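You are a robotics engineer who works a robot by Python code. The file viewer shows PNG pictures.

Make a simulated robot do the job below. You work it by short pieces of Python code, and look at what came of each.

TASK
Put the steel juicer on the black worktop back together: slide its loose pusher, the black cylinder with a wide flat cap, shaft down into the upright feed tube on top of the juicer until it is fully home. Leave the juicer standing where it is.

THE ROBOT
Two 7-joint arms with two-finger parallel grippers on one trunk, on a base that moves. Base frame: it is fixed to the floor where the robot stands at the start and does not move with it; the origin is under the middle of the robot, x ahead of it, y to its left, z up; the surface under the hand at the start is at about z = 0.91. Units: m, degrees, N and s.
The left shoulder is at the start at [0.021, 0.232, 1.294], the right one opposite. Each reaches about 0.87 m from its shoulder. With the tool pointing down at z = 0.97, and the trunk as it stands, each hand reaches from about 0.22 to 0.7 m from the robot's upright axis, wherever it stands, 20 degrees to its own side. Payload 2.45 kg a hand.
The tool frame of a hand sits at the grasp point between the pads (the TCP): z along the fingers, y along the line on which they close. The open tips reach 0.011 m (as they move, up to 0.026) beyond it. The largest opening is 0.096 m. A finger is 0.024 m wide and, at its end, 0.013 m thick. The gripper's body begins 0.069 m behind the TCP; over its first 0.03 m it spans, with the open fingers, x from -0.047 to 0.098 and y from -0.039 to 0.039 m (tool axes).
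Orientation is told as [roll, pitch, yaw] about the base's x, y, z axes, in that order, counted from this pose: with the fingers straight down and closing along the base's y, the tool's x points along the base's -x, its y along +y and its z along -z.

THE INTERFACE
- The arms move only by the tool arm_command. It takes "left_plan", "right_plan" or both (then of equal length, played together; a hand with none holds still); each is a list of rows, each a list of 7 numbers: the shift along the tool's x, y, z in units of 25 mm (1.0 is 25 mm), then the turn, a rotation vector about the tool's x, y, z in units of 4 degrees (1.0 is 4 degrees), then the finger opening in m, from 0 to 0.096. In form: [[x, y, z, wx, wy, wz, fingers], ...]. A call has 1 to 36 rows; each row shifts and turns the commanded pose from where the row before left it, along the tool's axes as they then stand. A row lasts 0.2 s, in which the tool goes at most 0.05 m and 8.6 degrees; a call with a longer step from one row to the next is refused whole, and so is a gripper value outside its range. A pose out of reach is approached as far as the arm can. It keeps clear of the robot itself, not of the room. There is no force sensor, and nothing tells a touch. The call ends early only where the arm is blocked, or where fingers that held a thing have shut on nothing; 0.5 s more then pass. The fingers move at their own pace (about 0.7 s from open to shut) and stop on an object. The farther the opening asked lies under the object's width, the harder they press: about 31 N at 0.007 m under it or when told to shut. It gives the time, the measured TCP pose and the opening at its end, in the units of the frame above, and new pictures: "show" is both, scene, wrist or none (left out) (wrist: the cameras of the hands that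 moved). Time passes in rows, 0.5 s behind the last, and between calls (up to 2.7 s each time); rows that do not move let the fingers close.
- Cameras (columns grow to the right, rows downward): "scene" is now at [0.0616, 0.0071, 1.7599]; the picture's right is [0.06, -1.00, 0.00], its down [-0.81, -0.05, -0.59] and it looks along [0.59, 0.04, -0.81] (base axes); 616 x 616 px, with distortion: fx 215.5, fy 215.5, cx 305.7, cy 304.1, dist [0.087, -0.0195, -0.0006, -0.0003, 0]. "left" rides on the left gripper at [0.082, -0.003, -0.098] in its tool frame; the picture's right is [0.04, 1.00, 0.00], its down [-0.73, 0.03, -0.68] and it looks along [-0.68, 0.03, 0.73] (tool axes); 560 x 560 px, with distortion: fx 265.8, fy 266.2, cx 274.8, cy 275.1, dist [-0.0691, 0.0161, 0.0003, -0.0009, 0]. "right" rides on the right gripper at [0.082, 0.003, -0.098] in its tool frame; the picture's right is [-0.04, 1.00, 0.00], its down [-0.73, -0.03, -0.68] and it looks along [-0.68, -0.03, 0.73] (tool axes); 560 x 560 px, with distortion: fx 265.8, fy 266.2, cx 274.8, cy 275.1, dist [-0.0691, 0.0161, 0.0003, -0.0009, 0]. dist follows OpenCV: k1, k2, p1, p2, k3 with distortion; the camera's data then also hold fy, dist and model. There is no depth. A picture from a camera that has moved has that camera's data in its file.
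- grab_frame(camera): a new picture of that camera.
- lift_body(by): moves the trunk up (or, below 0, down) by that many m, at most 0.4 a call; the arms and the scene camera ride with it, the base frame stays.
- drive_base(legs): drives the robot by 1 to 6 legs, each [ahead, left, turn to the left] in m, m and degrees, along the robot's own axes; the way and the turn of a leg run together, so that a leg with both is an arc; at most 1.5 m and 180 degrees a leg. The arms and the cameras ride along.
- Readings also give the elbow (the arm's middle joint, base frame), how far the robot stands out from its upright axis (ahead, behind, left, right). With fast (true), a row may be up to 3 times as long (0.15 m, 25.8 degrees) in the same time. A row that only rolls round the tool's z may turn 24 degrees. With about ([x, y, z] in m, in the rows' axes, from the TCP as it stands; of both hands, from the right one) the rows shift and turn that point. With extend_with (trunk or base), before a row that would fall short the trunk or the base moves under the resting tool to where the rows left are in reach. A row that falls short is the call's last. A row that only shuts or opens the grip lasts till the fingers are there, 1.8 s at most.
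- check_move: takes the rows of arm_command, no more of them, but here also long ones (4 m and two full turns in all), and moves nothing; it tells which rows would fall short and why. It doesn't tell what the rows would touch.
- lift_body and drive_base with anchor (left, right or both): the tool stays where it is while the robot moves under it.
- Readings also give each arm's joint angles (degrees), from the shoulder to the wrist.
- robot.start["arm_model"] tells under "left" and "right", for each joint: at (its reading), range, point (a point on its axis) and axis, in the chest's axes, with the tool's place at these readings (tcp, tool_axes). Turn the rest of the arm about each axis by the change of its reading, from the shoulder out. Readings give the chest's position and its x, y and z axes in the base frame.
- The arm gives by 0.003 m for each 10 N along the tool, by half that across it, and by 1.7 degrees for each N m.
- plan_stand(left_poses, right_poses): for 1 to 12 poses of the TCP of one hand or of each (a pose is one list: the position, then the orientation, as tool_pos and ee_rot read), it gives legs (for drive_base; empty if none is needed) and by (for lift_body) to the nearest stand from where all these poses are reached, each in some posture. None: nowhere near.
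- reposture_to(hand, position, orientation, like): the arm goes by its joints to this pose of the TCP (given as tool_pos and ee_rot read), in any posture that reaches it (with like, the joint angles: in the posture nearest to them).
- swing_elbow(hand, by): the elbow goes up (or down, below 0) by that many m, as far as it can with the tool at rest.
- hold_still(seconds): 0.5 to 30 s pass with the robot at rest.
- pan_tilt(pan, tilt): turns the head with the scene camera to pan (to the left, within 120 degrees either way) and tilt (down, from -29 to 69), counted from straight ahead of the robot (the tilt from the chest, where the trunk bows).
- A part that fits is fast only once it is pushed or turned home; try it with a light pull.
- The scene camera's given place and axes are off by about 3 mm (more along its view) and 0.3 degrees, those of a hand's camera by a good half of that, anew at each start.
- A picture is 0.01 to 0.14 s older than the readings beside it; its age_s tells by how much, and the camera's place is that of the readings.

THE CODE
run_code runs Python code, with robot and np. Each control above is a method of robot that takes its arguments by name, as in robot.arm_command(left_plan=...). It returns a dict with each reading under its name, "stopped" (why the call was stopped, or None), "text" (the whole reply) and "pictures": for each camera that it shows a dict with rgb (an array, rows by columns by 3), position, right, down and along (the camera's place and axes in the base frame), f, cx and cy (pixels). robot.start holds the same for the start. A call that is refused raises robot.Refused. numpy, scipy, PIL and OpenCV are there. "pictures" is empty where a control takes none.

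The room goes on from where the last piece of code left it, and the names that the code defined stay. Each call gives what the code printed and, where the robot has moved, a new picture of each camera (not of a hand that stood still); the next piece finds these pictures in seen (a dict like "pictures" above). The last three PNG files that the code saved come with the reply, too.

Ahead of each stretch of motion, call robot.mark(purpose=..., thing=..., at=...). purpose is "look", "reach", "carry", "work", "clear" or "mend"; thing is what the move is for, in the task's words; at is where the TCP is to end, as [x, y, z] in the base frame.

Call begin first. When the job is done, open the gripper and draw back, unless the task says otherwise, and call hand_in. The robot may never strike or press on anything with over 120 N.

Request:
begin()

```text
The code runs in /workdir/runs/start0.
t: 0.0
left_tool_pos: [0.3503, 0.2887, 1.3673]
left_ee_rot: [-0.1, 0.1, 0.1]
left_gripper_width: 0.0962
left_joint angles: [-12.1, 131.4, 41.1, 108.8, 135.8, -95.3, 41.1]
left_elbow: [0.0963, 0.475, 1.5242]
right_tool_pos: [0.307, -0.06, 1.4695]
right_ee_rot: [0.0, -0.1, 0.0]
right_gripper_width: 0.0958
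right_joint angles: [133.4, 22.6, -75.3, 91.1, -45.2, 115.1, -95.4]
right_elbow: [0.2578, -0.3396, 1.5226]
trunk travel left (down, up): [-0.461, 0.106]
robot x, y, heading: [-0.0006, -0.0026, 0.2]
stands out: [0.403, 0.276, 0.561, 0.407]
chest position: [0.0052, 0.0012, 1.2919]
chest axes: [[1.0, 0.0, -0.0082], [0.0, 1.0, -0.0014], [0.0082, 0.0014, 1.0]]
head pan, tilt: [3.6, 53.7]
at 0 s; pictures: scene, right, left
```

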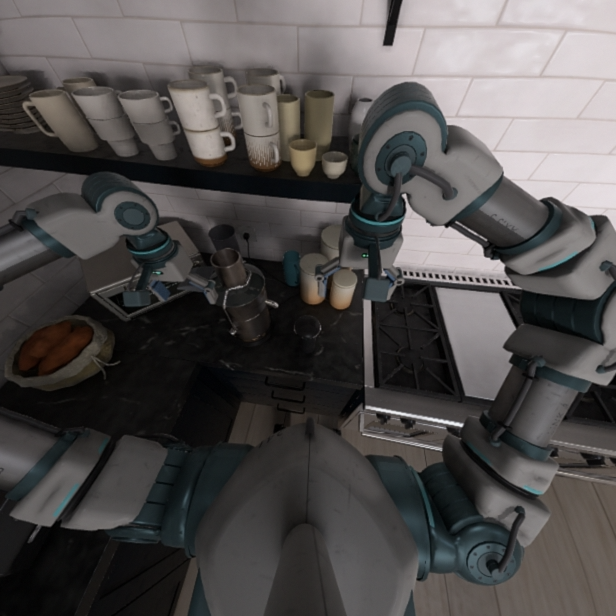

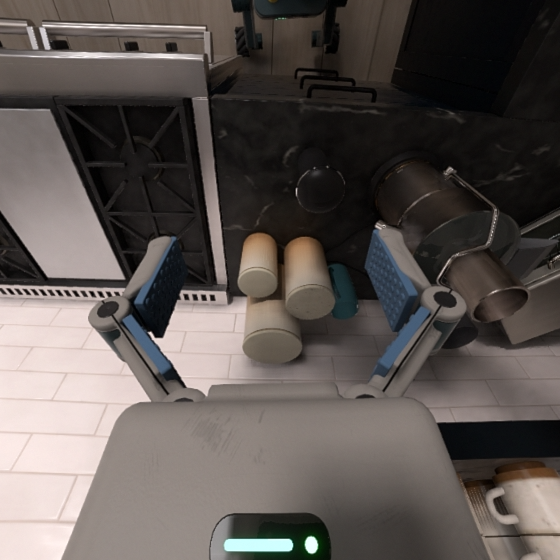

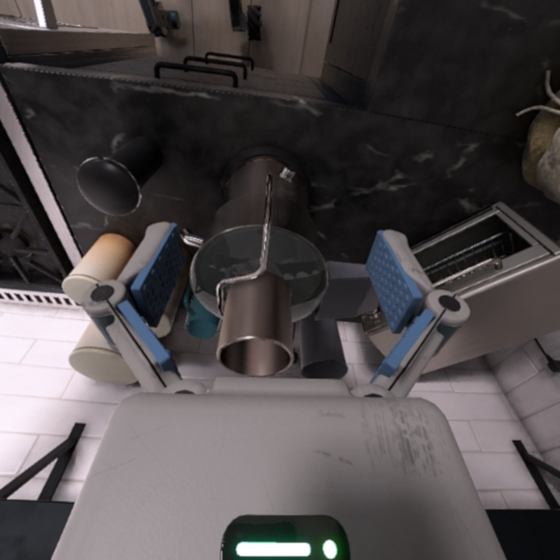

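```python
import cv2, json
from PIL import Image
S=robot.start
print(S.keys())
for k,v in S['pictures'].items():
    print(k,{a:b for a,b in v.items() if a!='rgb'})
print(S['arm_model'])
def crop(p,box,name,s=4,gamma=0.6):
    im=p['rgb'][box[1]:box[3],box[0]:box[2]].astype(float)/255
    im=(im**gamma*255).astype(np.uint8)
    im=cv2.resize(im,None,fx=s,fy=s,interpolation=cv2.INTER_CUBIC)
    Image.fromarray(im).save(name)
P=S['pictures']
crop(P['scene'],(190,210,370,390),'a.png',5)
crop(P['right'],(270,120,550,360),'b.png',4)
crop(P['left'],(60,110,360,400),'c.png',3)
```

```text
dict_keys(['stopped', 'text', 't', 'left_tool_pos', 'left_ee_rot', 'left_gripper_width', 'left_joint angles', 'left_elbow', 'right_tool_pos', 'right_ee_rot', 'right_gripper_width', 'right_joint angles', 'right_elbow', 'trunk travel left (down, up)', 'robot x, y, heading', 'stands out', 'chest position', 'chest axes', 'head pan, tilt', 'pictures', 'arm_model'])
scene {'position': array([0.0616, 0.0071, 1.7599]), 'right': array([ 0.0636, -0.998 ,  0.0012]), 'down': array([-0.8057, -0.052 , -0.59  ]), 'along': array([ 0.5889,  0.0366, -0.8074]), 'f': 215.5, 'cx': 305.7, 'cy': 304.1, 'fy': 215.5, 'dist': array([ 0.087 , -0.0195, -0.0006, -0.0003,  0.    ]), 'model': 'radial', 'age_s': 0.037}
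right {'position': array([ 0.2263, -0.0563,  1.5674]), 'right': array([0.0416, 0.9991, 0.0018]), 'down': array([ 0.7343, -0.0318,  0.6781]), 'along': array([ 0.6776, -0.027 , -0.735 ]), 'f': 265.8, 'cx': 274.8, 'cy': 275.1, 'fy': 266.2, 'dist': array([-0.0691,  0.0161,  0.0003, -0.0009,  0.    ]), 'model': 'radial', 'age_s': 0.03}
left {'position': array([0.2668, 0.2863, 1.4667]), 'right': array([-4.150e-02,  9.992e-01, -5.000e-04]), 'down': array([0.7345, 0.0308, 0.678 ]), 'along': array([ 0.6774,  0.0278, -0.7351]), 'f': 265.8, 'cx': 274.8, 'cy': 275.1, 'fy': 266.2, 'dist': array([-0.0691,  0.0161,  0.0003, -0.0009,  0.    ]), 'model': 'radial', 'age_s': 0.028}
{'left': {'at': [-12.1, 131.42, 41.15, 108.84, 135.78, -95.31, 41.12], 'range': [[-66.0, 170.0], [-23.0, 147.0], [-147.0, 147.0], [2.0, 144.0], [-164.0, 164.0], [-115.0, 115.0], [-172.0, 172.0]], 'point': [[0.0164, 0.1596, 0.0015], [0.0164, 0.2306, 0.0016], [0.0305, 0.3077, 0.0683], [0.089, 0.4744, 0.234], [0.1771, 0.4254, 0.2659], [0.3387, 0.2844, 0.2874], [0.3392, 0.2845, 0.2324]], 'axis': [[0.0, -1.0, -0.0014], [0.9783, 0.0003, -0.207], [-0.1369, -0.749, -0.6483], [0.5269, 0.4992, -0.6879], [-0.7497, 0.6542, -0.0995], [-0.6569, -0.754, -0.0083], [-0.0106, -0.0017, 0.9999]], 'slides': [False, False, False, False, False, False, False], 'tcp': [0.3408, 0.2848, 0.0808], 'tool_axes': [[-0.9999, -0.001, -0.0106], [-0.0011, 1.0, 0.0017], [0.0106, 0.0017, -0.9999]]}, 'right': {'at': [133.38, 22.57, -75.33, 91.13, -45.19, 115.12, -95.43], 'range': [[-66.0, 170.0], [-23.0, 147.0], [-147.0, 147.0], [2.0, 144.0], [-164.0, 164.0], [-115.0, 115.0], [-172.0, 172.0]], 'point': [[0.0165, -0.1632, 0.001], [0.0165, -0.2342, 0.0009], [0.0854, -0.2738, 0.0664], [0.2491, -0.339, 0.2325], [0.2778, -0.2589, 0.2954], [0.2953, -0.065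, 0.3876], [0.2959, -0.0648, 0.3326]], 'axis': [[0.0, -1.0, -0.0014], [0.6888, 0.001, -0.7249], [0.6694, -0.3846, 0.6356], [-0.7368, -0.2347, 0.634], [0.0815, 0.9001, 0.4279], [-0.9954, 0.0949, -0.0101], [0.0104, 0.0029, -0.9999]], 'slides': [False, False, False, False, False, False, False], 'tcp': [0.2974, -0.0644, 0.181], 'tool_axes': [[-0.9999, 0.0003, -0.0104], [0.0002, 1.0, 0.0029], [0.0104, 0.0029, -0.9999]]}}
at 0 s; pictures: a.png, b.png, c.png
```

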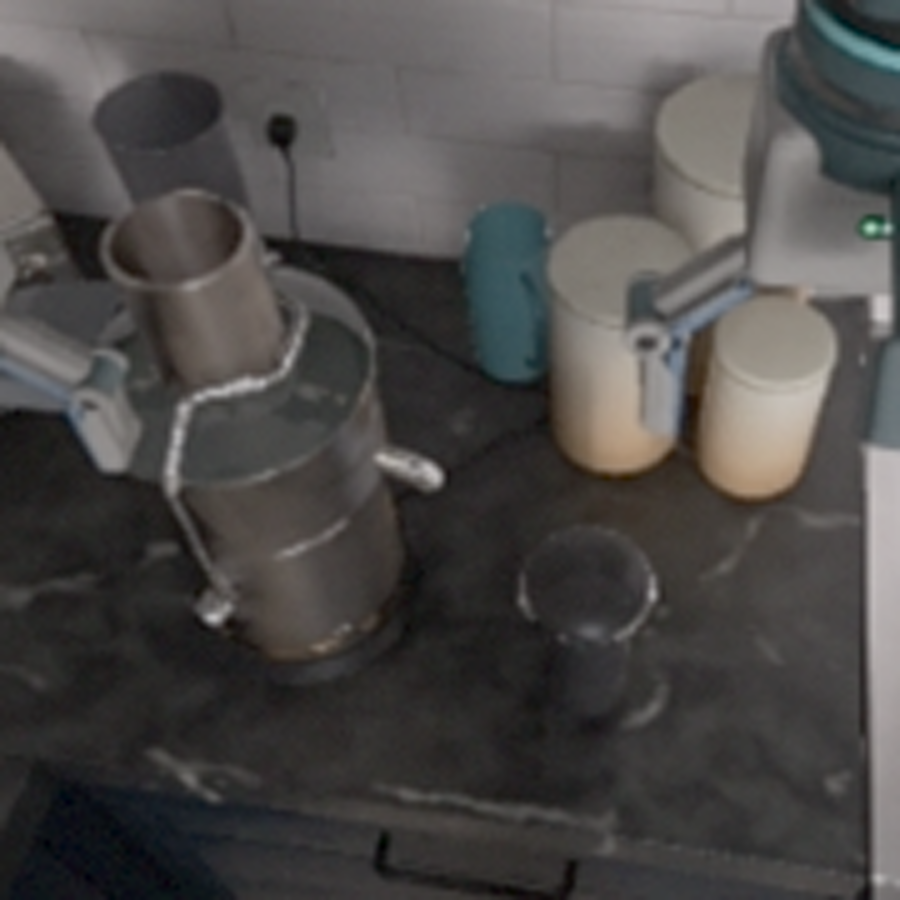

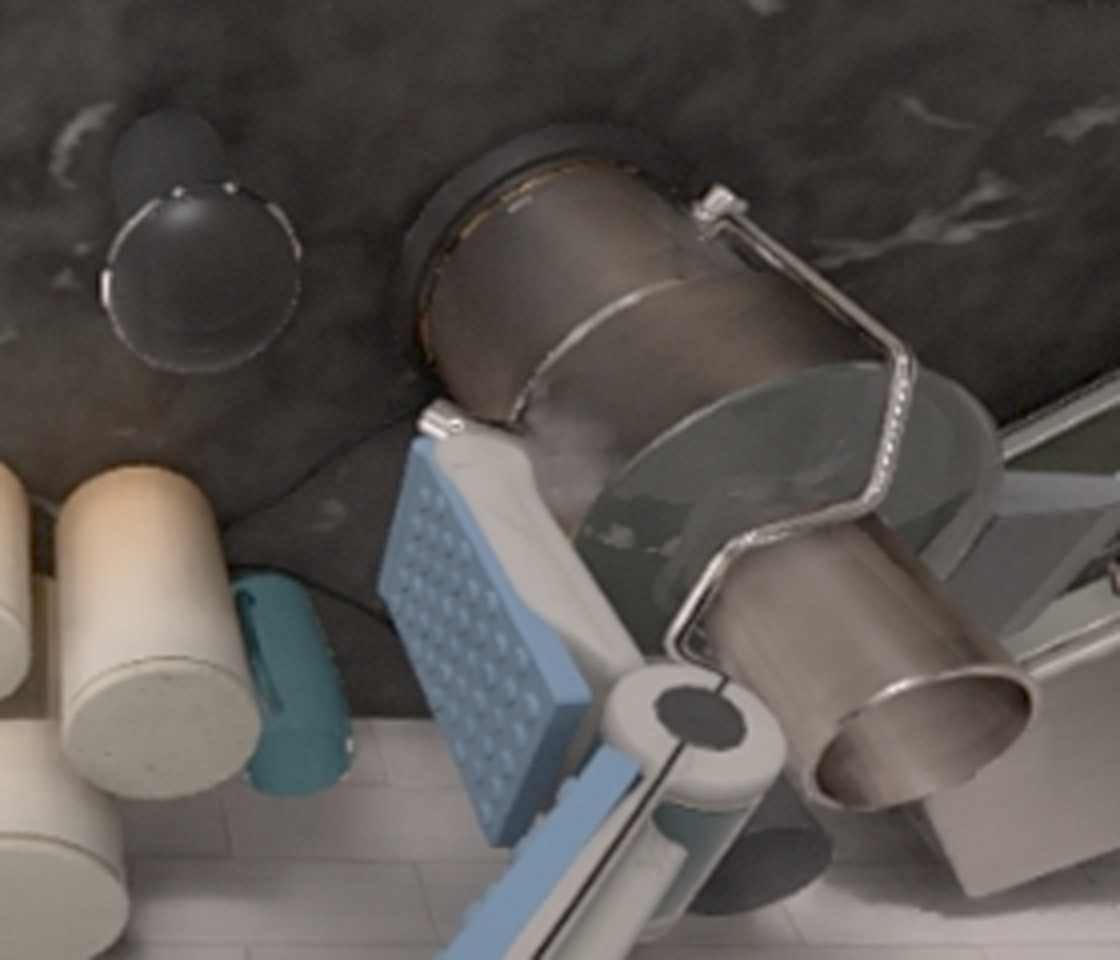

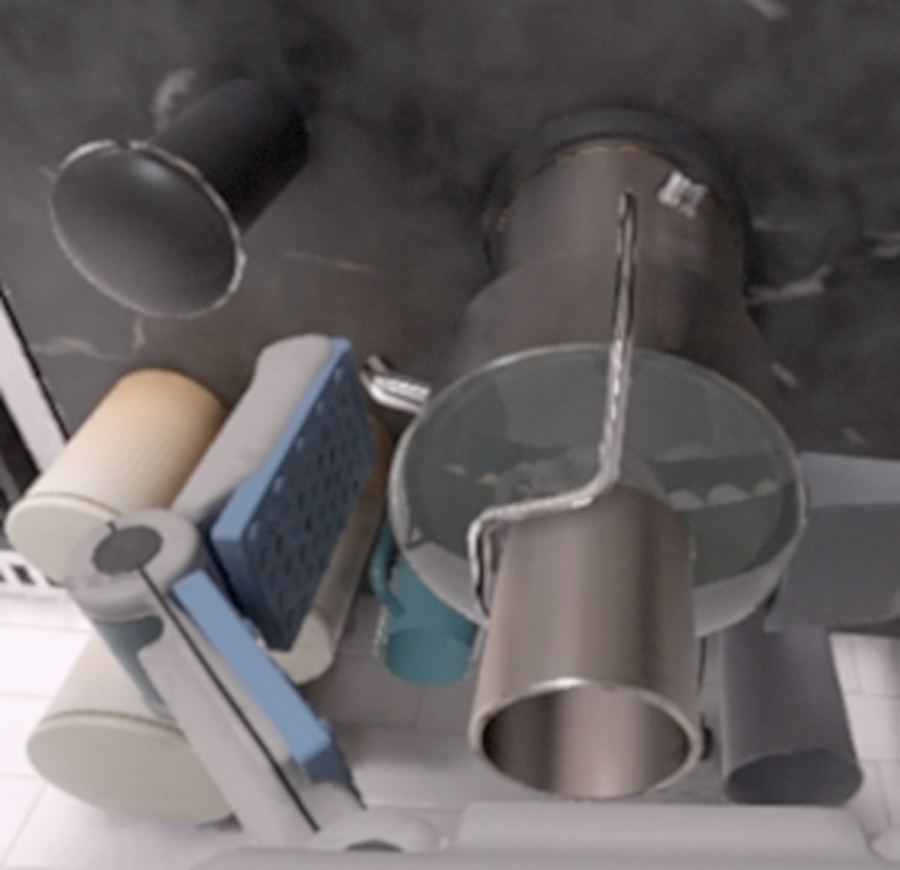

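```python
from scipy.optimize import least_squares
from scipy.spatial.transform import Rotation as R
def ray(p,uv):
    K=np.array([[p['f'],0,p['cx']],[0,p['fy'],p['cy']],[0,0,1]])
    n=cv2.undistortPointsIter(np.array(uv,float).reshape(-1,1,2),K,p['dist'],None,None,(3,100,1e-9)).reshape(-1,2)
    d=n[:,:1]*p['right']+n[:,1:]*p['down']+p['along']
    return d/np.linalg.norm(d,axis=1,keepdims=True)
def proj(p,X):
    X=np.array(X,float).reshape(-1,3)-p['position']
    c=np.stack([X@p['right'],X@p['down'],X@p['along']],1)
    K=np.array([[p['f'],0,p['cx']],[0,p['fy'],p['cy']],[0,0,1]])
    return cv2.projectPoints(c,np.zeros(3),np.zeros(3),K,p['dist'])[0].reshape(-1,2)
def tri(obs):
    A=np.zeros((3,3));b=np.zeros(3)
    for p,uv in obs:
        d=ray(p,uv)[0];M=np.eye(3)-np.outer(d,d);A+=M;b+=M@p['position']
    X=np.linalg.solve(A,b)
    return X,[np.round(proj(p,X)[0]-uv,1) for p,uv in obs]
def onz(p,uv,z):
    d=ray(p,uv);return p['position']+d*((z-p['position'][2])/d[:,2:])
def un(pts,box,s): return (np.array(pts,float)+0.5)/s-0.5+np.array(box[:2])
def fitcirc(obs,x0):
    def f(x):
        r=[]
        for p,uv in obs:
            X=onz(p,uv,x[2]); r+=list(np.linalg.norm(X[:,:2]-x[:2],axis=1)-x[3])
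        return np.array(r)
    s=least_squares(f,x0);return s.x,np.round(s.fun*1000,1)
sa=lambda q:un(q,(190,210),5); sb=lambda q:un(q,(270,120),4); sc=lambda q:un(q,(60,110),3)
capobs=[(P['scene'],sa([(520,595),(655,590),(588,527),(590,641),(632,631),(538,548),(640,552)])),
(P['right'],sb([(105,288),(299,258),(200,187),(195,371),(135,215),(275,208),(270,342),(125,343)])),
(P['left'],sc([(53,205),(110,145),(190,172),(241,258),(180,316),(90,280),(70,163),(225,296)]))]
print(fitcirc(capobs,[0.45,0.04,1.05,0.045]))
tubeobs=[(P['scene'],sa([(103,250),(254,228),(180,188),(175,291),(128,205),(232,268)])),
(P['right'],sb([(805,780),(1041,700),(960,667),(870,812),(850,710),(980,775)])),
(P['left'],sc([(470,738),(703,745),(585,679),(590,799),(510,695),(670,702)]))]
print(fitcirc(tubeobs,[0.45,0.28,1.3,0.04]))
tubein=[(P['right'],sb([(818,775),(1030,703),(960,680),(870,806),(855,722)])),
(P['left'],sc([(483,738),(690,745),(585,692),(590,796),(515,707),(665,712)]))]
print(fitcirc(tubein,[0.45,0.28,1.3,0.04]))
```

```text
(array([0.46074921, 0.02635896, 1.06873818, 0.04904297]), array([ 1. ,  0.4,  4.8, -6. , -1.9,  2.1,  1.4,  0.6, -2.2, -1.1,  0.7,
        1. , -1.2,  0.7,  1.4, -0.3,  4.1,  4.8,  0.3, -5.5, -2.1,  1.4,
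       -4.5]))
(array([0.54333761, 0.27925336, 1.3107953 , 0.04421627]), array([-1.7,  0.7,  6.9, -3.6,  5.8, -3.1, -3.7, -0.2,  0.1, -2.2, -0. ,
       -0.6,  3.8, -3.7,  4. , -5.5,  3.6, -0.6]))
(array([0.53732563, 0.27654449, 1.31400445, 0.03760856]), array([-0.2, -0.2, -2.9,  1.7, -1.4,  1.9,  0. ,  1.5, -2. ,  0.8,  0.9]))
at 0 s; pictures: none, as the robot has not moved
```

```python
for nm,obs,z in (('cap',capobs,1.069),('tube',tubeobs,1.311)):
    for p,uv in obs:
        X=onz(p,uv,z)
        s=least_squares(lambda x:np.linalg.norm(X[:,:2]-x[:2],axis=1)-x[2],[*X[:,:2].mean(0),0.04])
        print(nm,np.round(s.x,4),np.round(s.fun*1000,1))
def avg(cam,n=6):
    fr=[robot.grab_frame(camera=cam)['pictures'][cam] for i in range(n)]
    p=dict(fr[-1]);p['rgb']=np.mean([f['rgb'] for f in fr],0)
    return p
Q={c:avg(c) for c in ('scene','left','right')}
for c in Q: print(c,Q[c]['position'],Q[c]['along'])
crop(Q['scene'],(280,300,340,370),'a.png',14,0.5)
crop(Q['right'],(280,135,360,225),'b.png',11,0.5)
crop(Q['left'],(65,125,175,225),'c.png',9,0.5)
```

```text
cap [0.4647 0.0268 0.0491] [ 1.3  0.7  0.5 -1.9  1.3 -0.9 -1. ]
cap [0.4616 0.0252 0.049 ] [-0.6 -0.9 -0.3 -0.3  0.9  0.2  0.9 -0. ]
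cap [0.456  0.0277 0.0484] [-0.5  0.1  1.2  0.5 -0.3  1.8 -1.3 -1.5]
tube [0.5488 0.2801 0.0449] [-1.7 -0.9  0.5  1.4  0.9 -0.2]
tube [0.5416 0.2798 0.0431] [-1.2 -0.7 -0.1  0.4  1.1  0.5]
tube [0.5388 0.2756 0.0431] [ 0.7  0.5  0.6 -0.4 -0.9 -0.5]
scene [0.0616 0.0071 1.7599] [ 0.5889  0.0366 -0.8074]
left [0.2668 0.2863 1.4667] [ 0.6774  0.0278 -0.7351]
right [ 0.2263 -0.0563  1.5674] [ 0.6776 -0.027  -0.735 ]
at 0 s; pictures: a.png, b.png, c.png
```

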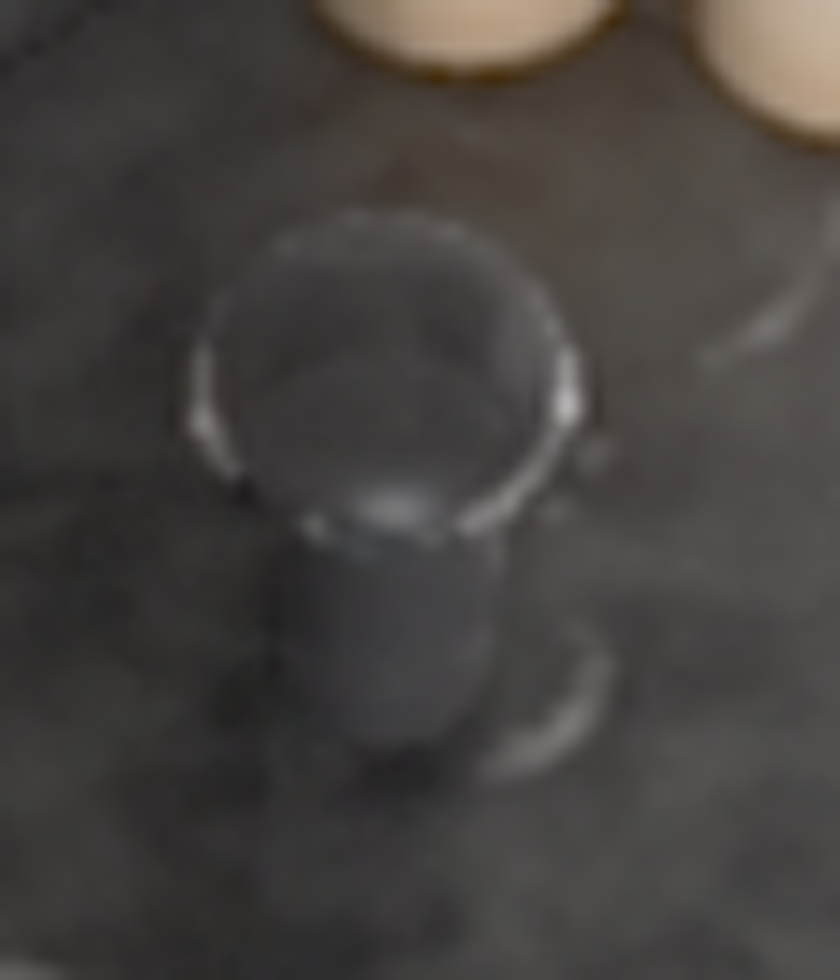

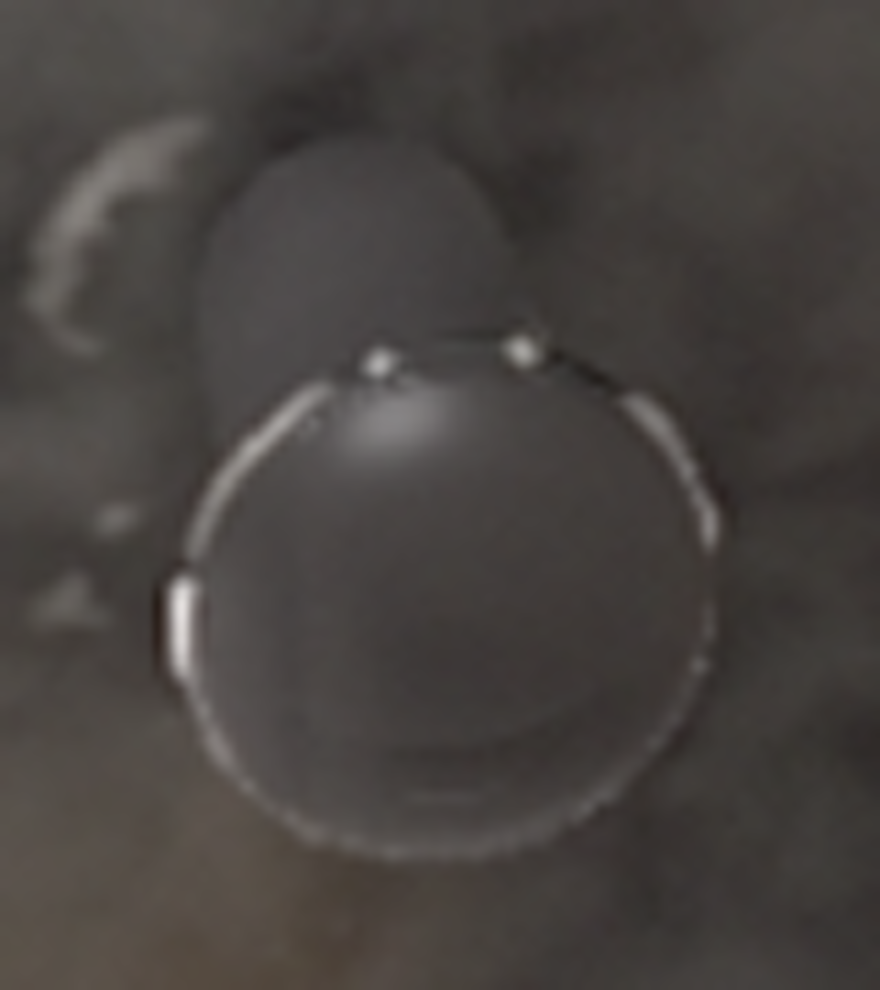

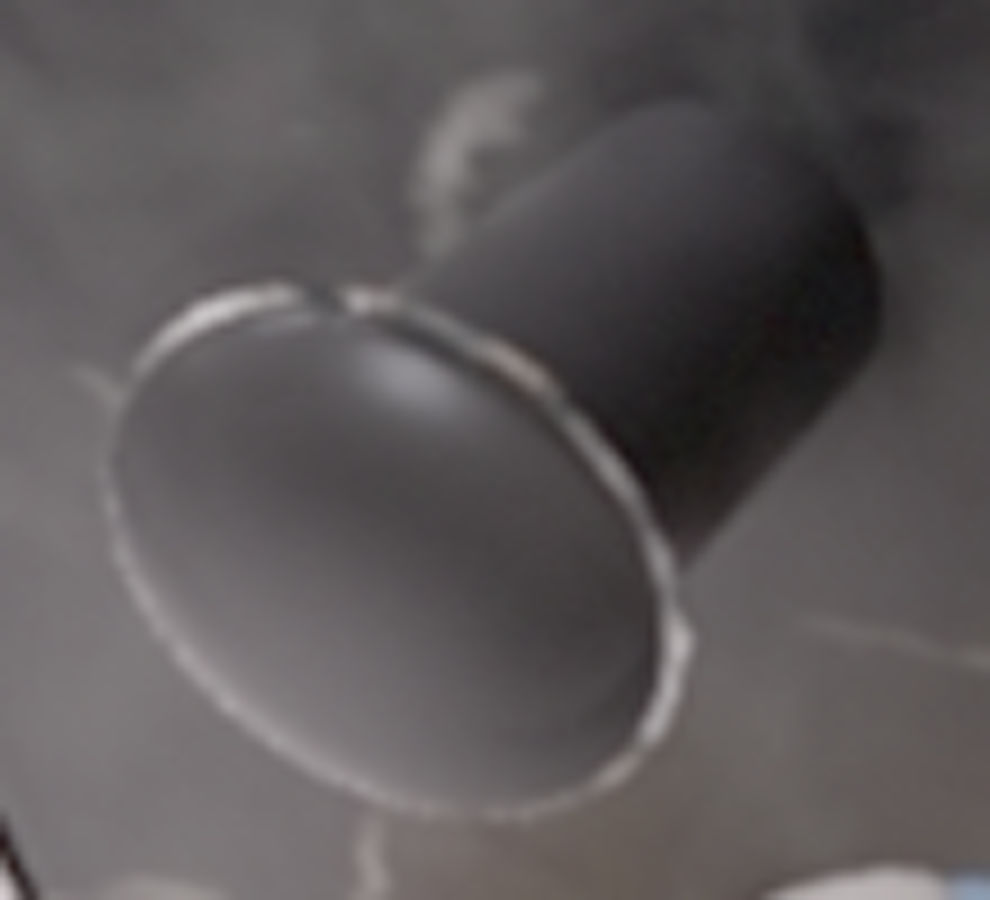

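```python
crop(Q['scene'],(0,50,400,400),'a.png',3,0.5)
crop(Q['right'],(280,280,560,560),'b.png',4,0.5)
crop(Q['left'],(0,0,560,560),'c.png',2,0.5)
```

```text
at 0 s; pictures: a.png, b.png, c.png
```

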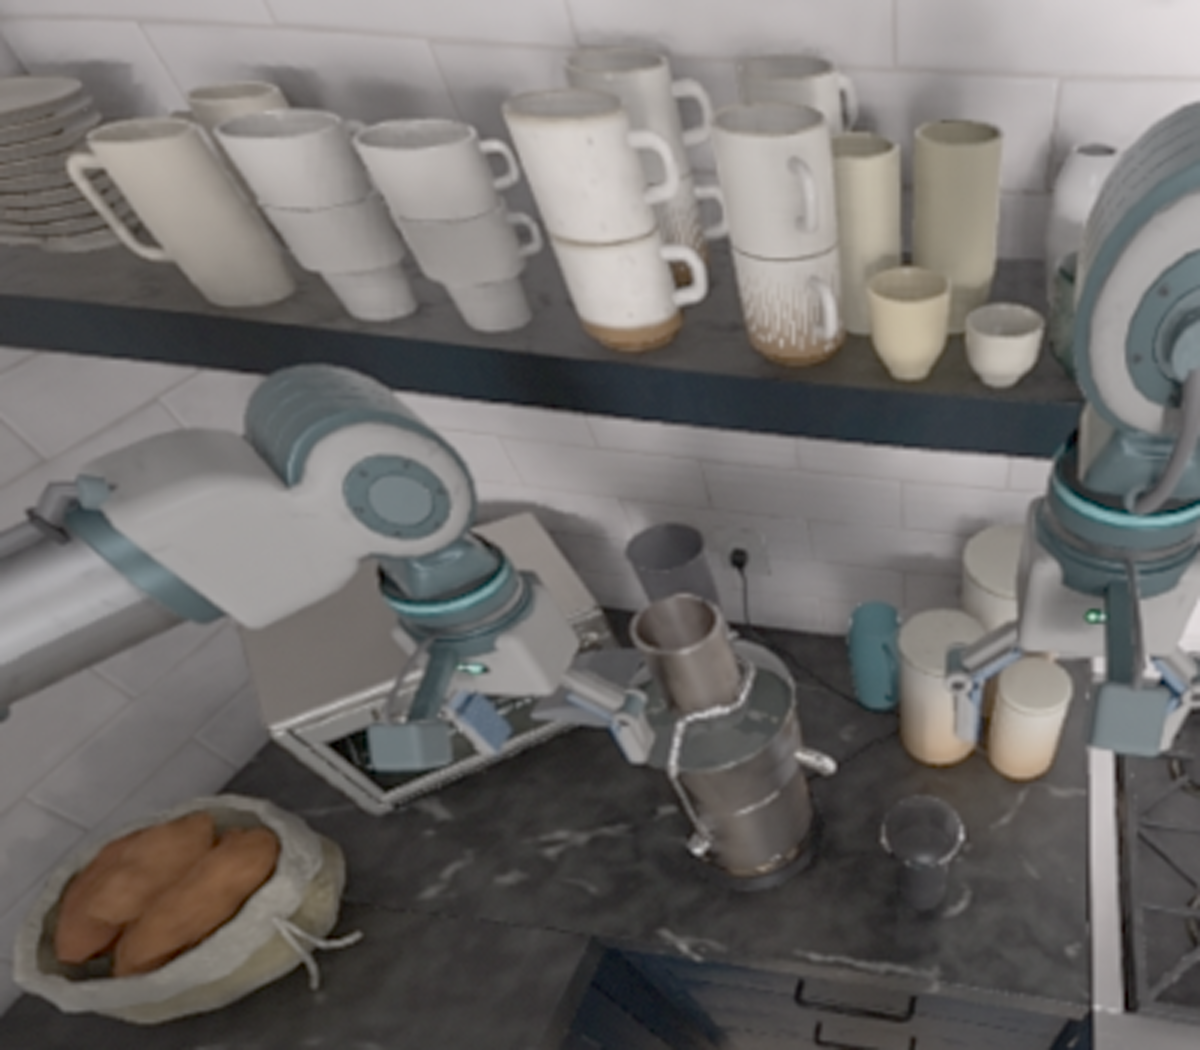

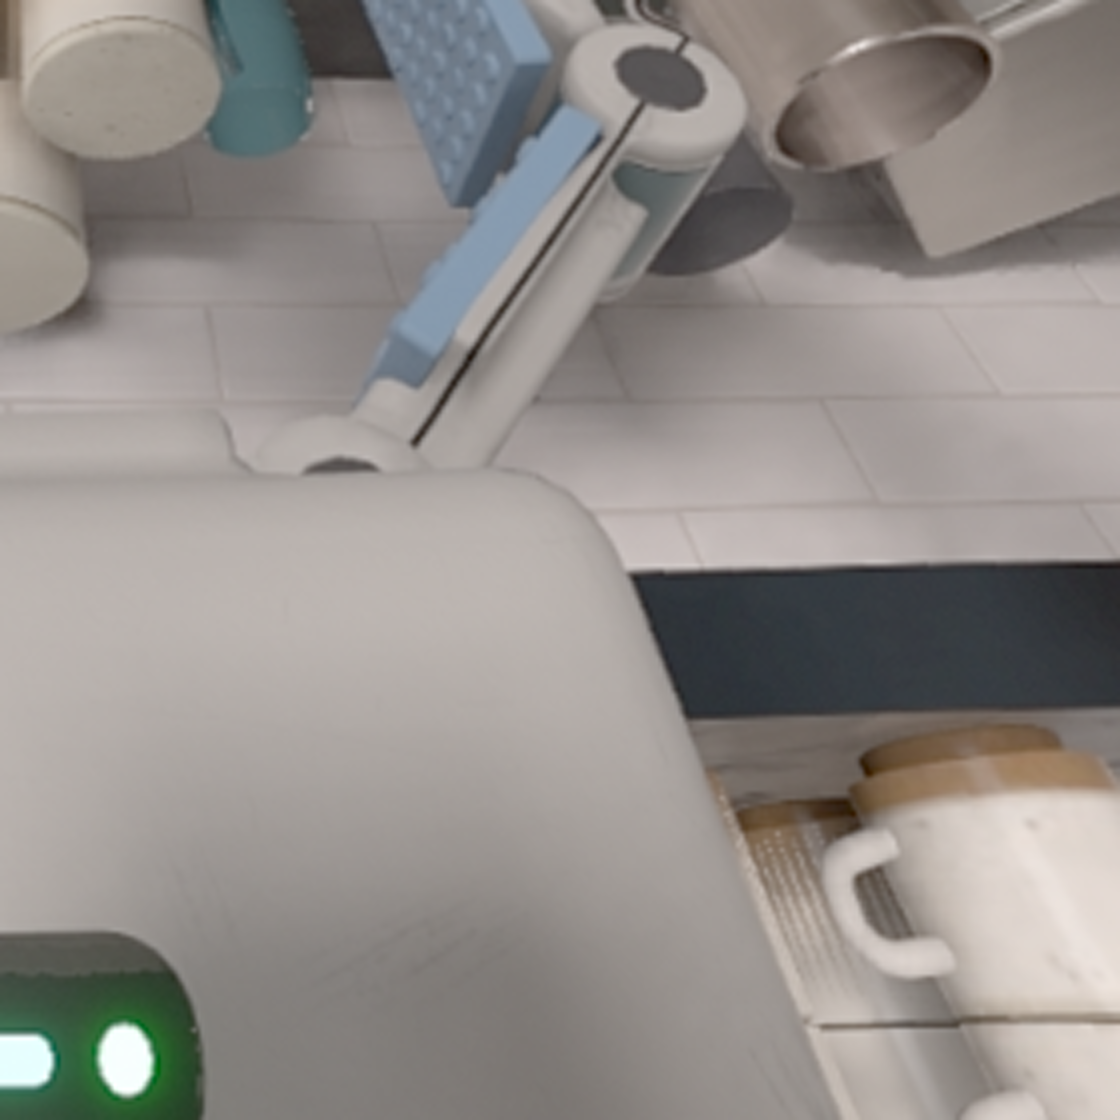

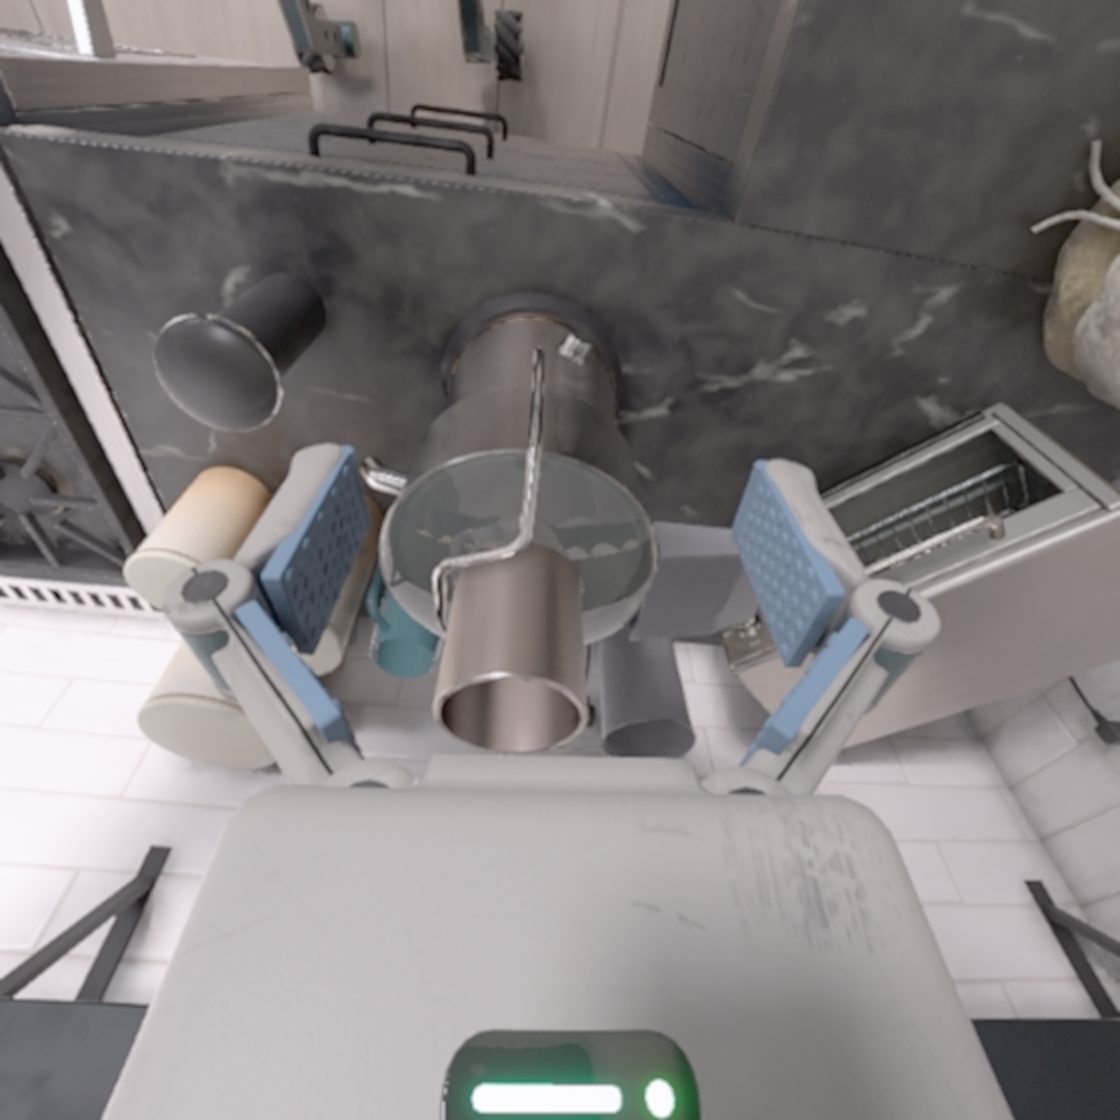

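```python
def plane(p,uv):
    d=ray(p,uv);n=np.cross(d[0],d[-1]);n/=np.linalg.norm(n);return n,n@p['position']
def hit(p,uv,pl):
    d=ray(p,uv);t=(pl[1]-pl[0]@p['position'])/(d@pl[0]);return p['position']+d*t[:,None]
low=plane(Q['scene'],un([(0,345),(1060,457)],(0,50),3))
top=plane(Q['scene'],un([(0,293),(1075,403)],(0,50),3))
print('low',hit(Q['right'],un([(635,572),(1115,563)],(280,280),4),low))
print('top',hit(Q['right'],un([(692,720),(1115,709)],(280,280),4),top))
print('lowL',hit(Q['left'],un([(2,1000),(140,1006),(980,1020),(1118,1020)],(0,0),2),low))
# shaft
Lb=un([(680,98),(780,135),(850,205),(882,290)],(65,125),9)
Rb=un([(200,270),(260,180),(360,137),(450,165),(510,240)],(280,135),11)
for z in (0.905,0.91,0.915,0.92):
  print(z,onz(Q['left'],Lb,z).round(4).tolist(),onz(Q['right'],Rb,z).round(4).tolist())
print(fitcirc([(Q['left'],Lb),(Q['right'],Rb)],[0.46,0.027,0.91,0.033]))
def sil(p,uv,c):
    d=ray(p,uv);o=p['position'];out=[]
    for e in d:
        h=e[:2]/np.linalg.norm(e[:2]);v=np.array(c)-o[:2]
        t=(v@h)/np.linalg.norm(e[:2]);out.append((h[0]*v[1]-h[1]*v[0],o[2]+t*e[2]))
    return np.round(out,4).tolist()
print(sil(Q['left'],un([(420,278),(620,125),(690,570),(865,355)],(65,125),9),(0.459,0.027)))
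print(sil(Q['right'],un([(200,300),(210,440),(520,270),(540,330)],(280,135),11),(0.459,0.027)))
# counter edge
print(onz(Q['scene'],un([(600,940),(1085,1008),(540,1045),(1090,760)],(0,50),3),0.91))
print(onz(Q['left'],un([(10,135),(735,220),(800,5)],(0,0),2),0.91))
```

```text
low [[0.70293801 0.19607303 1.42349819]
 [0.72182306 0.41686567 1.42418118]]
top [[0.68473254 0.18594038 1.48040849]
 [0.7027114  0.35852168 1.479807  ]]
lowL [[ 0.66680451 -0.0162601   1.43252878]
 [ 0.67274563  0.06107725  1.43313119]
 [ 0.71722706  0.59896156  1.4356173 ]
 [ 0.72703311  0.70663832  1.43562905]]
0.905 [[0.4197, 0.0254, 0.905], [0.4272, 0.0459, 0.905], [0.442, 0.0581, 0.905], [0.4609, 0.0612, 0.905]] [[0.4547, -0.0085, 0.905], [0.4357, 0.0043, 0.905], [0.4274, 0.0258, 0.905], [0.4339, 0.0456, 0.905], [0.4504, 0.06, 0.905]]
0.91 [[0.4184, 0.0277, 0.91], [0.4258, 0.048, 0.91], [0.4404, 0.0602, 0.91], [0.4592, 0.0632, 0.91]] [[0.453, -0.0089, 0.91], [0.4341, 0.0039, 0.91], [0.4259, 0.0251, 0.91], [0.4323, 0.0449, 0.91], [0.4487, 0.0591, 0.91]]
0.915 [[0.417, 0.0301, 0.915], [0.4243, 0.0502, 0.915], [0.4389, 0.0622, 0.915], [0.4574, 0.0652, 0.915]] [[0.4513, -0.0092, 0.915], [0.4326, 0.0034, 0.915], [0.4243, 0.0245, 0.915], [0.4308, 0.0441, 0.915], [0.447, 0.0582, 0.915]]
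0.92 [[0.4157, 0.0324, 0.92], [0.4229, 0.0523, 0.92], [0.4373, 0.0642, 0.92], [0.4557, 0.0672, 0.92]] [[0.4495, -0.0096, 0.92], [0.431, 0.003, 0.92], [0.4228, 0.0239, 0.92], [0.4292, 0.0433, 0.92], [0.4454, 0.0574, 0.92]]
(array([0.45931731, 0.02665532, 0.90198736, 0.03406242]), array([ 4.8,  2. ,  0.4, -0.6,  1.1, -2.5, -3. , -2.8,  0.7]))
[[0.0364, 0.9991], [0.0373, 0.9012], [-0.0327, 1.0065], [-0.0306, 0.8898]]
[[0.0352, 0.8918], [0.0386, 0.9729], [-0.0326, 0.9425], [-0.0315, 0.9755]]
[[ 0.36376551  0.44896338  0.91      ]
 [ 0.31393983 -0.18850903  0.91      ]
 [ 0.23436483  0.47144814  0.91      ]
 [ 0.70608988 -0.23280566  0.91      ]]
[[ 0.31136094 -0.17854809  0.91      ]
 [ 0.3571545   0.4613068   0.91      ]
 [ 0.20969237  0.47397608  0.91      ]]
at 0 s; pictures: none, as the robot has not moved
```

```python
print('spout',tri([(Q['scene'],(276,305)),(Q['right'],(380,225)),(Q['left'],(185,236))]))
R0=np.diag([-1.,1,-1])
def rot_of(e): return R.from_euler('xyz',e,degrees=True).as_matrix()@R0
def eul_of(M): return R.from_matrix(M@R0.T).as_euler('xyz',degrees=True)
def side(yaw,pitch=0):
    a,b=np.radians([yaw,pitch]);z=np.array([np.cos(a)*np.cos(b),np.sin(a)*np.cos(b),-np.sin(b)])
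    x=np.array([np.cos(a)*np.sin(b),np.sin(a)*np.sin(b),np.cos(b)]);return np.stack([x,np.cross(z,x),z],1)
def rows_of(p,M,poses):
    out=[]
    for q,N,g in poses:
        out.append([*(M.T@(np.array(q)-p)/0.025),*(R.from_matrix(M.T@N).as_rotvec(degrees=True)/4),g]);p=np.array(q);M=N
    return [[float(v) for v in r] for r in out]
AM=S['arm_model'];CP=np.array(S['chest position']);CA=np.array(S['chest axes']).T
def fk(h,q):
    m=AM[h];T=np.eye(3);t=np.zeros(3);pts=[]
    for i in range(7):
        a=np.array(m['axis'][i]);p=np.array(m['point'][i]);pts.append(T@p+t)
        Ri=R.from_rotvec(a/np.linalg.norm(a)*np.radians(q[i]-m['at'][i])).as_matrix()
        t=T@(p-Ri@p)+t;T=T@Ri
    return CP+CA@(T@np.array(m['tcp'])+t),CA@T@np.array(m['tool_axes']).T,CP+np.array(pts)@CA.T
def ik(h,p,M,q0,w=1e-3):
    rg=np.array(AM[h]['range'])
    def f(q):
        a,B,_=fk(h,q);return np.r_[(a-p)*10,R.from_matrix(M.T@B).as_rotvec()*2,w*np.radians(q-q0)*10]
    s=least_squares(f,np.clip(q0,rg[:,0]+.1,rg[:,1]-.1),bounds=(rg[:,0],rg[:,1]));return s.x,np.linalg.norm(s.fun[:6])
for h,yaws in (('right',[(30,50),(45,60),(60,60),(75,70)]),('left',[(-20,-10),(-35,-30),(-50,-40)])):
    p0=np.array(S[h+'_tool_pos']);M0=rot_of(S[h+'_ee_rot'])
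    for y1,y2 in yaws:
        M1=side(y1);M2=side(y2);g=np.array([0.459,0.026,1.04])
        poses=[(g-0.09*M1[:,2],M1,.096),(g,M1,.096),(g+[0,0,0.3],M1,.096),([0.54,0.277,1.47],M2,.096),([0.54,0.277,1.33],M2,.096)]
        r=robot.check_move(**{h+'_plan':rows_of(p0,M0,poses)})
        print(h,y1,y2,r['text'])
```

```text
spout (array([0.52403779, 0.14762782, 1.10392187]), [array([-0.2,  1. ]), array([-0.1,  0.2]), array([-0.1,  2.1])])
right 30 50 right hand would fall short: row 1, 3, 4, 5 (row 1: joint 4 at its end (1 is at the shoulder); short by 0.18 m and 66.0 degrees; another posture of the arm reaches the last pose; with extend_with the robot looks for a place from which the rows are in reach)
right 45 60 every row is in reach
right 60 60 every row is in reach
right 75 70 every row is in reach
left -20 -10 left hand would fall short: row 1, 2, 3, 4, 5 (row 1: joint 4 at its end (1 is at the shoulder); short by 0.158 m and 65.0 degrees; another posture of the arm reaches the last pose; with extend_with the robot looks for a place from which the rows are in reach)
left -35 -30 left hand would fall short: row 1, 2, 3, 4 (row 1: joint 1, 5 at its end (1 is at the shoulder); short by 0.118 m and 47.0 degrees; another posture of the arm reaches the last pose; with extend_with the robot looks for a place from which the rows are in reach)
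left -50 -40 left hand would fall short: row 1, 2, 3 (row 1: joint 1, 5 at its end (1 is at the shoulder); short by 0.117 m and 44.0 degrees; another posture of the arm reaches the last pose; with extend_with the robot looks for a place from which the rows are in reach)
at 0 s; pictures: scene
```

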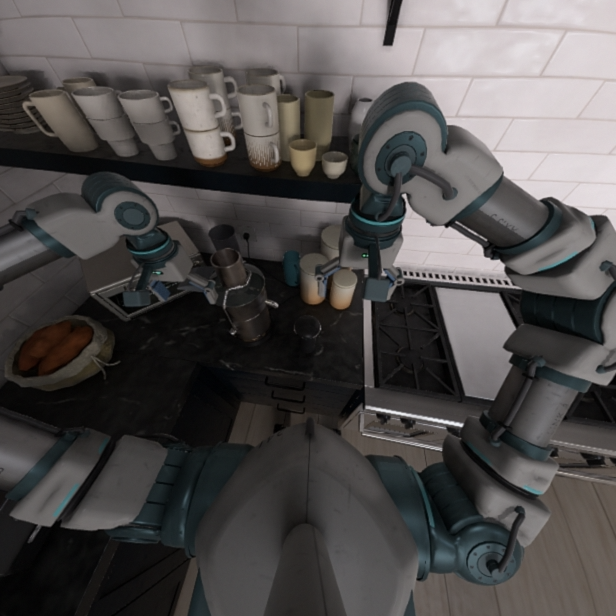

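```python
from scipy.spatial.transform import Slerp
def bez(ctrl,t):
    c=[np.array(x,float) for x in ctrl]
    while len(c)>1: c=[(1-t)*a+t*b for a,b in zip(c[:-1],c[1:])]
    return c[0]
def ease(n,k=3):
    v=np.array([min(1,(i+1)/k,(n-i)/k) for i in range(n)]);return np.cumsum(v)/v.sum()
def path(ctrl,Ma,Mb,n,g,k=3):
    sl=Slerp([0,1],R.from_matrix([Ma,Mb]))
    return [(bez(ctrl,t),sl(min(t,1)).as_matrix(),g) for t in ease(n,k)]
p0=np.array(S['right_tool_pos']);M0=rot_of(S['right_ee_rot'])
MG=side(60);G=np.array([0.459,0.026,1.04]);pre=G-0.10*MG[:,2]
poses=path([p0,[0.38,-0.08,1.25],pre],M0,MG,20,0.096)
q=np.array(S['right_joint angles'])
allp=poses+path([pre,G],MG,MG,3,.096)+path([G,G+[0,0,0.42],[0.54,0.277,1.47]],MG,MG,8,.096)+path([[0.54,0.277,1.47],[0.54,0.277,1.33]],MG,MG,3,.096)
for p,M,g in allp:
    q,e=ik('right',p,M,q);_,_,pts=fk('right',q);print(np.round(p,3),np.round(q),round(e,4),'el',pts[3].round(3),'wr',pts[5].round(3))
rows=rows_of(p0,M0,poses);A=np.array(rows)
print(np.linalg.norm(A[:,:3],axis=1).max()*25,np.linalg.norm(A[:,3:6],axis=1).max()*4)
r=robot.check_move(right_plan=rows_of(p0,M0,allp));print({k:v for k,v in r.items() if k!='pictures'})
```

```text
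[ 0.31  -0.061  1.461] [132.  23. -76.  92. -45. 113. -94.] 0.0 el [ 0.26  -0.342  1.516] wr [ 0.313 -0.067  1.668]
[ 0.315 -0.062  1.445] [130.  26. -76.  95. -45. 109. -91.] 0.0 el [ 0.265 -0.357  1.504] wr [ 0.324 -0.081  1.651]
[ 0.323 -0.064  1.421] [127.  30. -77.  99. -45. 103. -87.] 0.0 el [ 0.269 -0.379  1.483] wr [ 0.34  -0.102  1.623]
[ 0.33  -0.066  1.397] [123.  34. -78. 102. -45.  97. -84.] 0.0 el [ 0.271 -0.4    1.462] wr [ 0.353 -0.123  1.594]
[ 0.337 -0.067  1.372] [120.  38. -79. 106. -45.  90. -81.] 0.0 el [ 0.27  -0.421  1.439] wr [ 0.365 -0.143  1.562]
[ 0.344 -0.068  1.348] [116.  42. -80. 110. -46.  84. -78.] 0.0 el [ 0.267 -0.441  1.417] wr [ 0.373 -0.163  1.529]
[ 0.351 -0.069  1.324] [112.  46. -81. 113. -47.  77. -76.] 0.0 el [ 0.261 -0.46   1.394] wr [ 0.38  -0.182  1.495]
[ 0.357 -0.07   1.3  ] [108.  50. -82. 117. -48.  70. -74.] 0.0 el [ 0.252 -0.477  1.372] wr [ 0.384 -0.2    1.458]
[ 0.363 -0.07   1.276] [104.  54. -83. 119. -50.  62. -73.] 0.0 el [ 0.242 -0.491  1.351] wr [ 0.385 -0.216  1.421]
[ 0.369 -0.07   1.252] [100.  57. -85. 122. -51.  55. -72.] 0.0 el [ 0.231 -0.504  1.331] wr [ 0.385 -0.23   1.383]
[ 0.375 -0.07   1.229] [ 95.  60. -86. 124. -52.  47. -72.] 0.0 el [ 0.22  -0.514  1.312] wr [ 0.382 -0.241  1.344]
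[ 0.38  -0.07   1.205] [ 90.  62. -88. 126. -52.  39. -72.] 0.0 el [ 0.21  -0.521  1.294] wr [ 0.377 -0.251  1.304]
[ 0.385 -0.069  1.181] [ 85.  64. -89. 127. -52.  31. -73.] 0.0 el [ 0.201 -0.527  1.276] wr [ 0.37  -0.258  1.265]
[ 0.389 -0.068  1.157] [ 78.  64. -89. 127. -50.  23. -76.] 0.0 el [ 0.193 -0.53   1.257] wr [ 0.362 -0.262  1.225]
[ 0.394 -0.067  1.134] [ 69.  65. -86. 127. -46.  17. -81.] 0.0 el [ 0.186 -0.53   1.232] wr [ 0.353 -0.263  1.186]
[ 0.398 -0.066  1.11 ] [ 57.  64. -79. 126. -42.  11. -87.] 0.0001 el [ 0.174 -0.527  1.199] wr [ 0.342 -0.261  1.148]
[ 0.402 -0.064  1.087] [ 42.  61. -69. 125. -39.   8. -92.] 0.0001 el [ 0.157 -0.519  1.157] wr [ 0.33  -0.257  1.111]
[ 0.406 -0.063  1.063] [ 27.  56. -58. 123. -37.   7. -97.] 0.0001 el [ 0.132 -0.505  1.112] wr [ 0.318 -0.249  1.075]
[ 0.408 -0.061  1.048] [ 19.  52. -52. 122. -37.   6. -99.] 0.0 el [ 0.112 -0.491  1.083] wr [ 0.31  -0.243  1.051]
[ 0.409 -0.061  1.04 ] [  15.   50.  -49.  121.  -37.    6. -100.] 0.0 el [ 0.102 -0.482  1.069] wr [ 0.306 -0.24   1.04 ]
[ 0.422 -0.039  1.04 ] [  21.   48.  -54.  119.  -37.    4. -100.] 0.0 el [ 0.126 -0.47   1.065] wr [ 0.318 -0.218  1.04 ]
[0.446 0.004 1.04 ] [ 30.  42. -62. 114. -36.  -1. -99.] 0.0 el [ 0.169 -0.44   1.061] wr [ 0.343 -0.175  1.04 ]
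[0.459 0.026 1.04 ] [ 33.  38. -65. 111. -36.  -2. -99.] 0.0 el [ 0.189 -0.423  1.059] wr [ 0.356 -0.153  1.04 ]
[0.459 0.027 1.085] [ 43.  41. -72. 116. -29.  -9. -98.] 0.0001 el [ 0.217 -0.438  1.097] wr [ 0.356 -0.152  1.085]
[0.461 0.033 1.169] [ 61.  44. -80. 123. -15. -17. -98.] 0.0001 el [ 0.259 -0.449  1.167] wr [ 0.358 -0.146  1.169]
[0.468 0.054 1.274] [ 83.  41. -85. 125.   3. -24. -98.] 0.0001 el [ 0.298 -0.436  1.259] wr [ 0.365 -0.125  1.274]
[0.479 0.089 1.358] [ 98.  35. -87. 119.  16. -25. -97.] 0.0 el [ 0.319 -0.402  1.335] wr [ 0.376 -0.09   1.357]
[0.495 0.138 1.418] [108.  25. -89. 109.  25. -24. -97.] 0.0 el [ 0.33  -0.352  1.392] wr [ 0.392 -0.041  1.418]
[0.515 0.2   1.455] [114.  14. -91.  94.  30. -21. -98.] 0.0 el [ 0.335 -0.286  1.427] wr [0.412 0.021 1.455]
[0.531 0.25  1.468] [116.   5. -93.  83.  34. -18. -99.] 0.0 el [ 0.333 -0.232  1.44 ] wr [0.428 0.071 1.468]
[0.54  0.277 1.47 ] [117.  -0. -94.  75.  35. -16. -99.] 0.0 el [ 0.33  -0.201  1.443] wr [0.437 0.098 1.47 ]
[0.54  0.277 1.435] [110.   1. -91.  79.  28. -19. -99.] 0.0 el [ 0.345 -0.206  1.409] wr [0.437 0.098 1.435]
[0.54  0.277 1.365] [ 98.   1. -88.  83.  16. -22. -99.] 0.0 el [ 0.362 -0.21   1.342] wr [0.437 0.098 1.365]
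[0.54  0.277 1.33 ] [ 93.   1. -87.  84.  11. -23. -99.] 0.0 el [ 0.365 -0.211  1.309] wr [0.437 0.098 1.33 ]
25.56036191585343 7.701566025999697
{'stopped': None, 'text': 'every row is in reach', 'every row is in reach': ''}
at 0 s; pictures: scene
```

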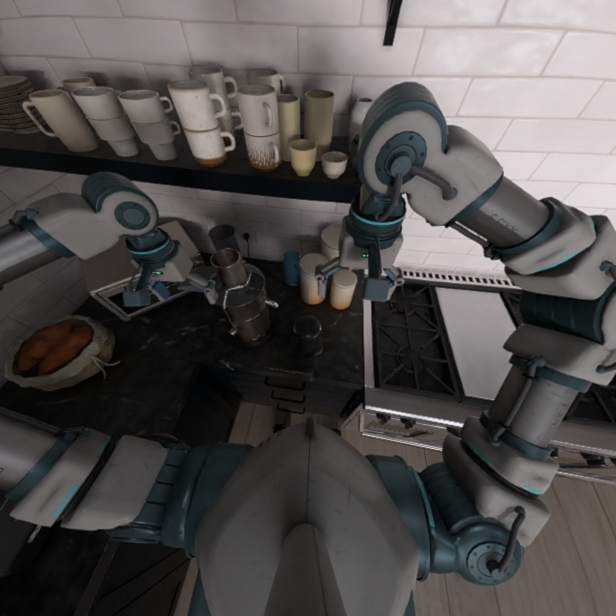

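```python
pre=G-0.09*MG[:,2]+[0,0,0.035]
poses=path([p0,[0.36,-0.11,1.2],pre],M0,MG,20,0.096)
rows=rows_of(p0,M0,poses)
c=robot.check_move(right_plan=rows);print(c['text'])
if c['text']=='every row is in reach':
    robot.mark(purpose='reach',thing='pusher',at=[float(v) for v in pre])
    r=robot.arm_command(right_plan=rows);print(r['text'])
    cur=(pre.copy(),MG.copy())
```

```text
every row is in reach
t: 5.0
left_tool_pos: [0.3504, 0.2882, 1.3683]
left_ee_rot: [-0.1, 0.2, 0.1]
left_gripper_width: 0.0962
left_joint angles: [-12.2, 131.4, 41.1, 108.6, 135.8, -95.4, 41.0]
left_elbow: [0.0959, 0.4771, 1.5269]
right_tool_pos: [0.4137, -0.0531, 1.0758]
right_ee_rot: [-98.8, 89.6, 141.2]
right_gripper_width: 0.0958
right_joint angles: [24.5, 53.8, -55.7, 125.2, -31.2, 0.2, -99.7]
right_elbow: [0.128, -0.4952, 1.0981]
right joints allow a turn about the tool's z of: [360.0, -200.0]
trunk travel left (down, up): [-0.461, 0.106]
robot x, y, heading: [-0.0006, -0.0026, 0.2]
stands out: [0.471, 0.276, 0.559, 0.57]
chest position: [0.0046, 0.0002, 1.2919]
chest axes: [[1.0, 0.0, -0.008], [0.0, 1.0, -0.0003], [0.008, 0.0003, 1.0]]
head pan, tilt: [3.6, 53.7]
at 5 s; pictures: scene, right
```

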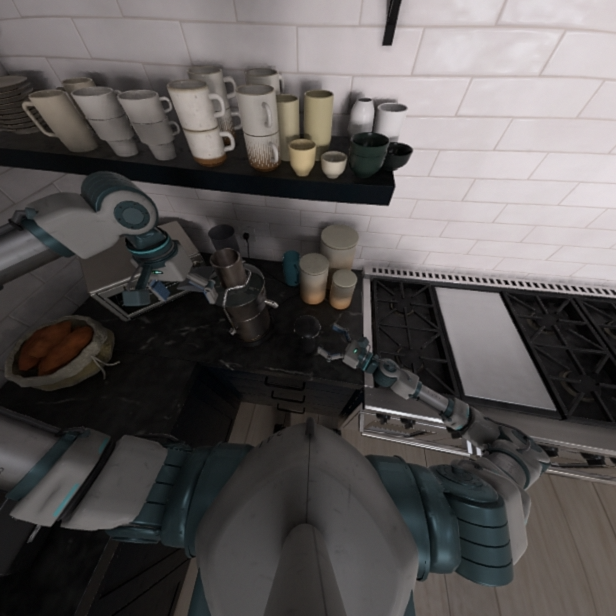

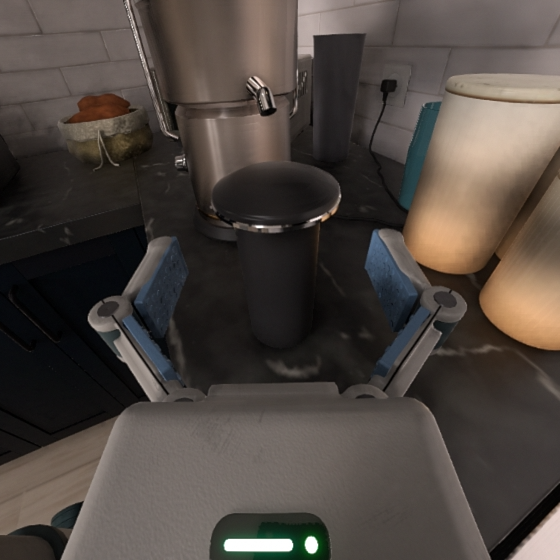

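```python
Q1={c:avg(c) for c in ('scene','left','right')}
print(Q1['right']['position'],Q1['right']['along'])
crop(Q1['right'],(195,150,360,360),'a.png',5,0.5)
crop(Q1['right'],(205,150,350,250),'b.png',8,0.55)
```

```text
[ 0.3666 -0.139   1.1572] [ 0.3406  0.6523 -0.6772]
at 5 s; pictures: a.png, b.png
```

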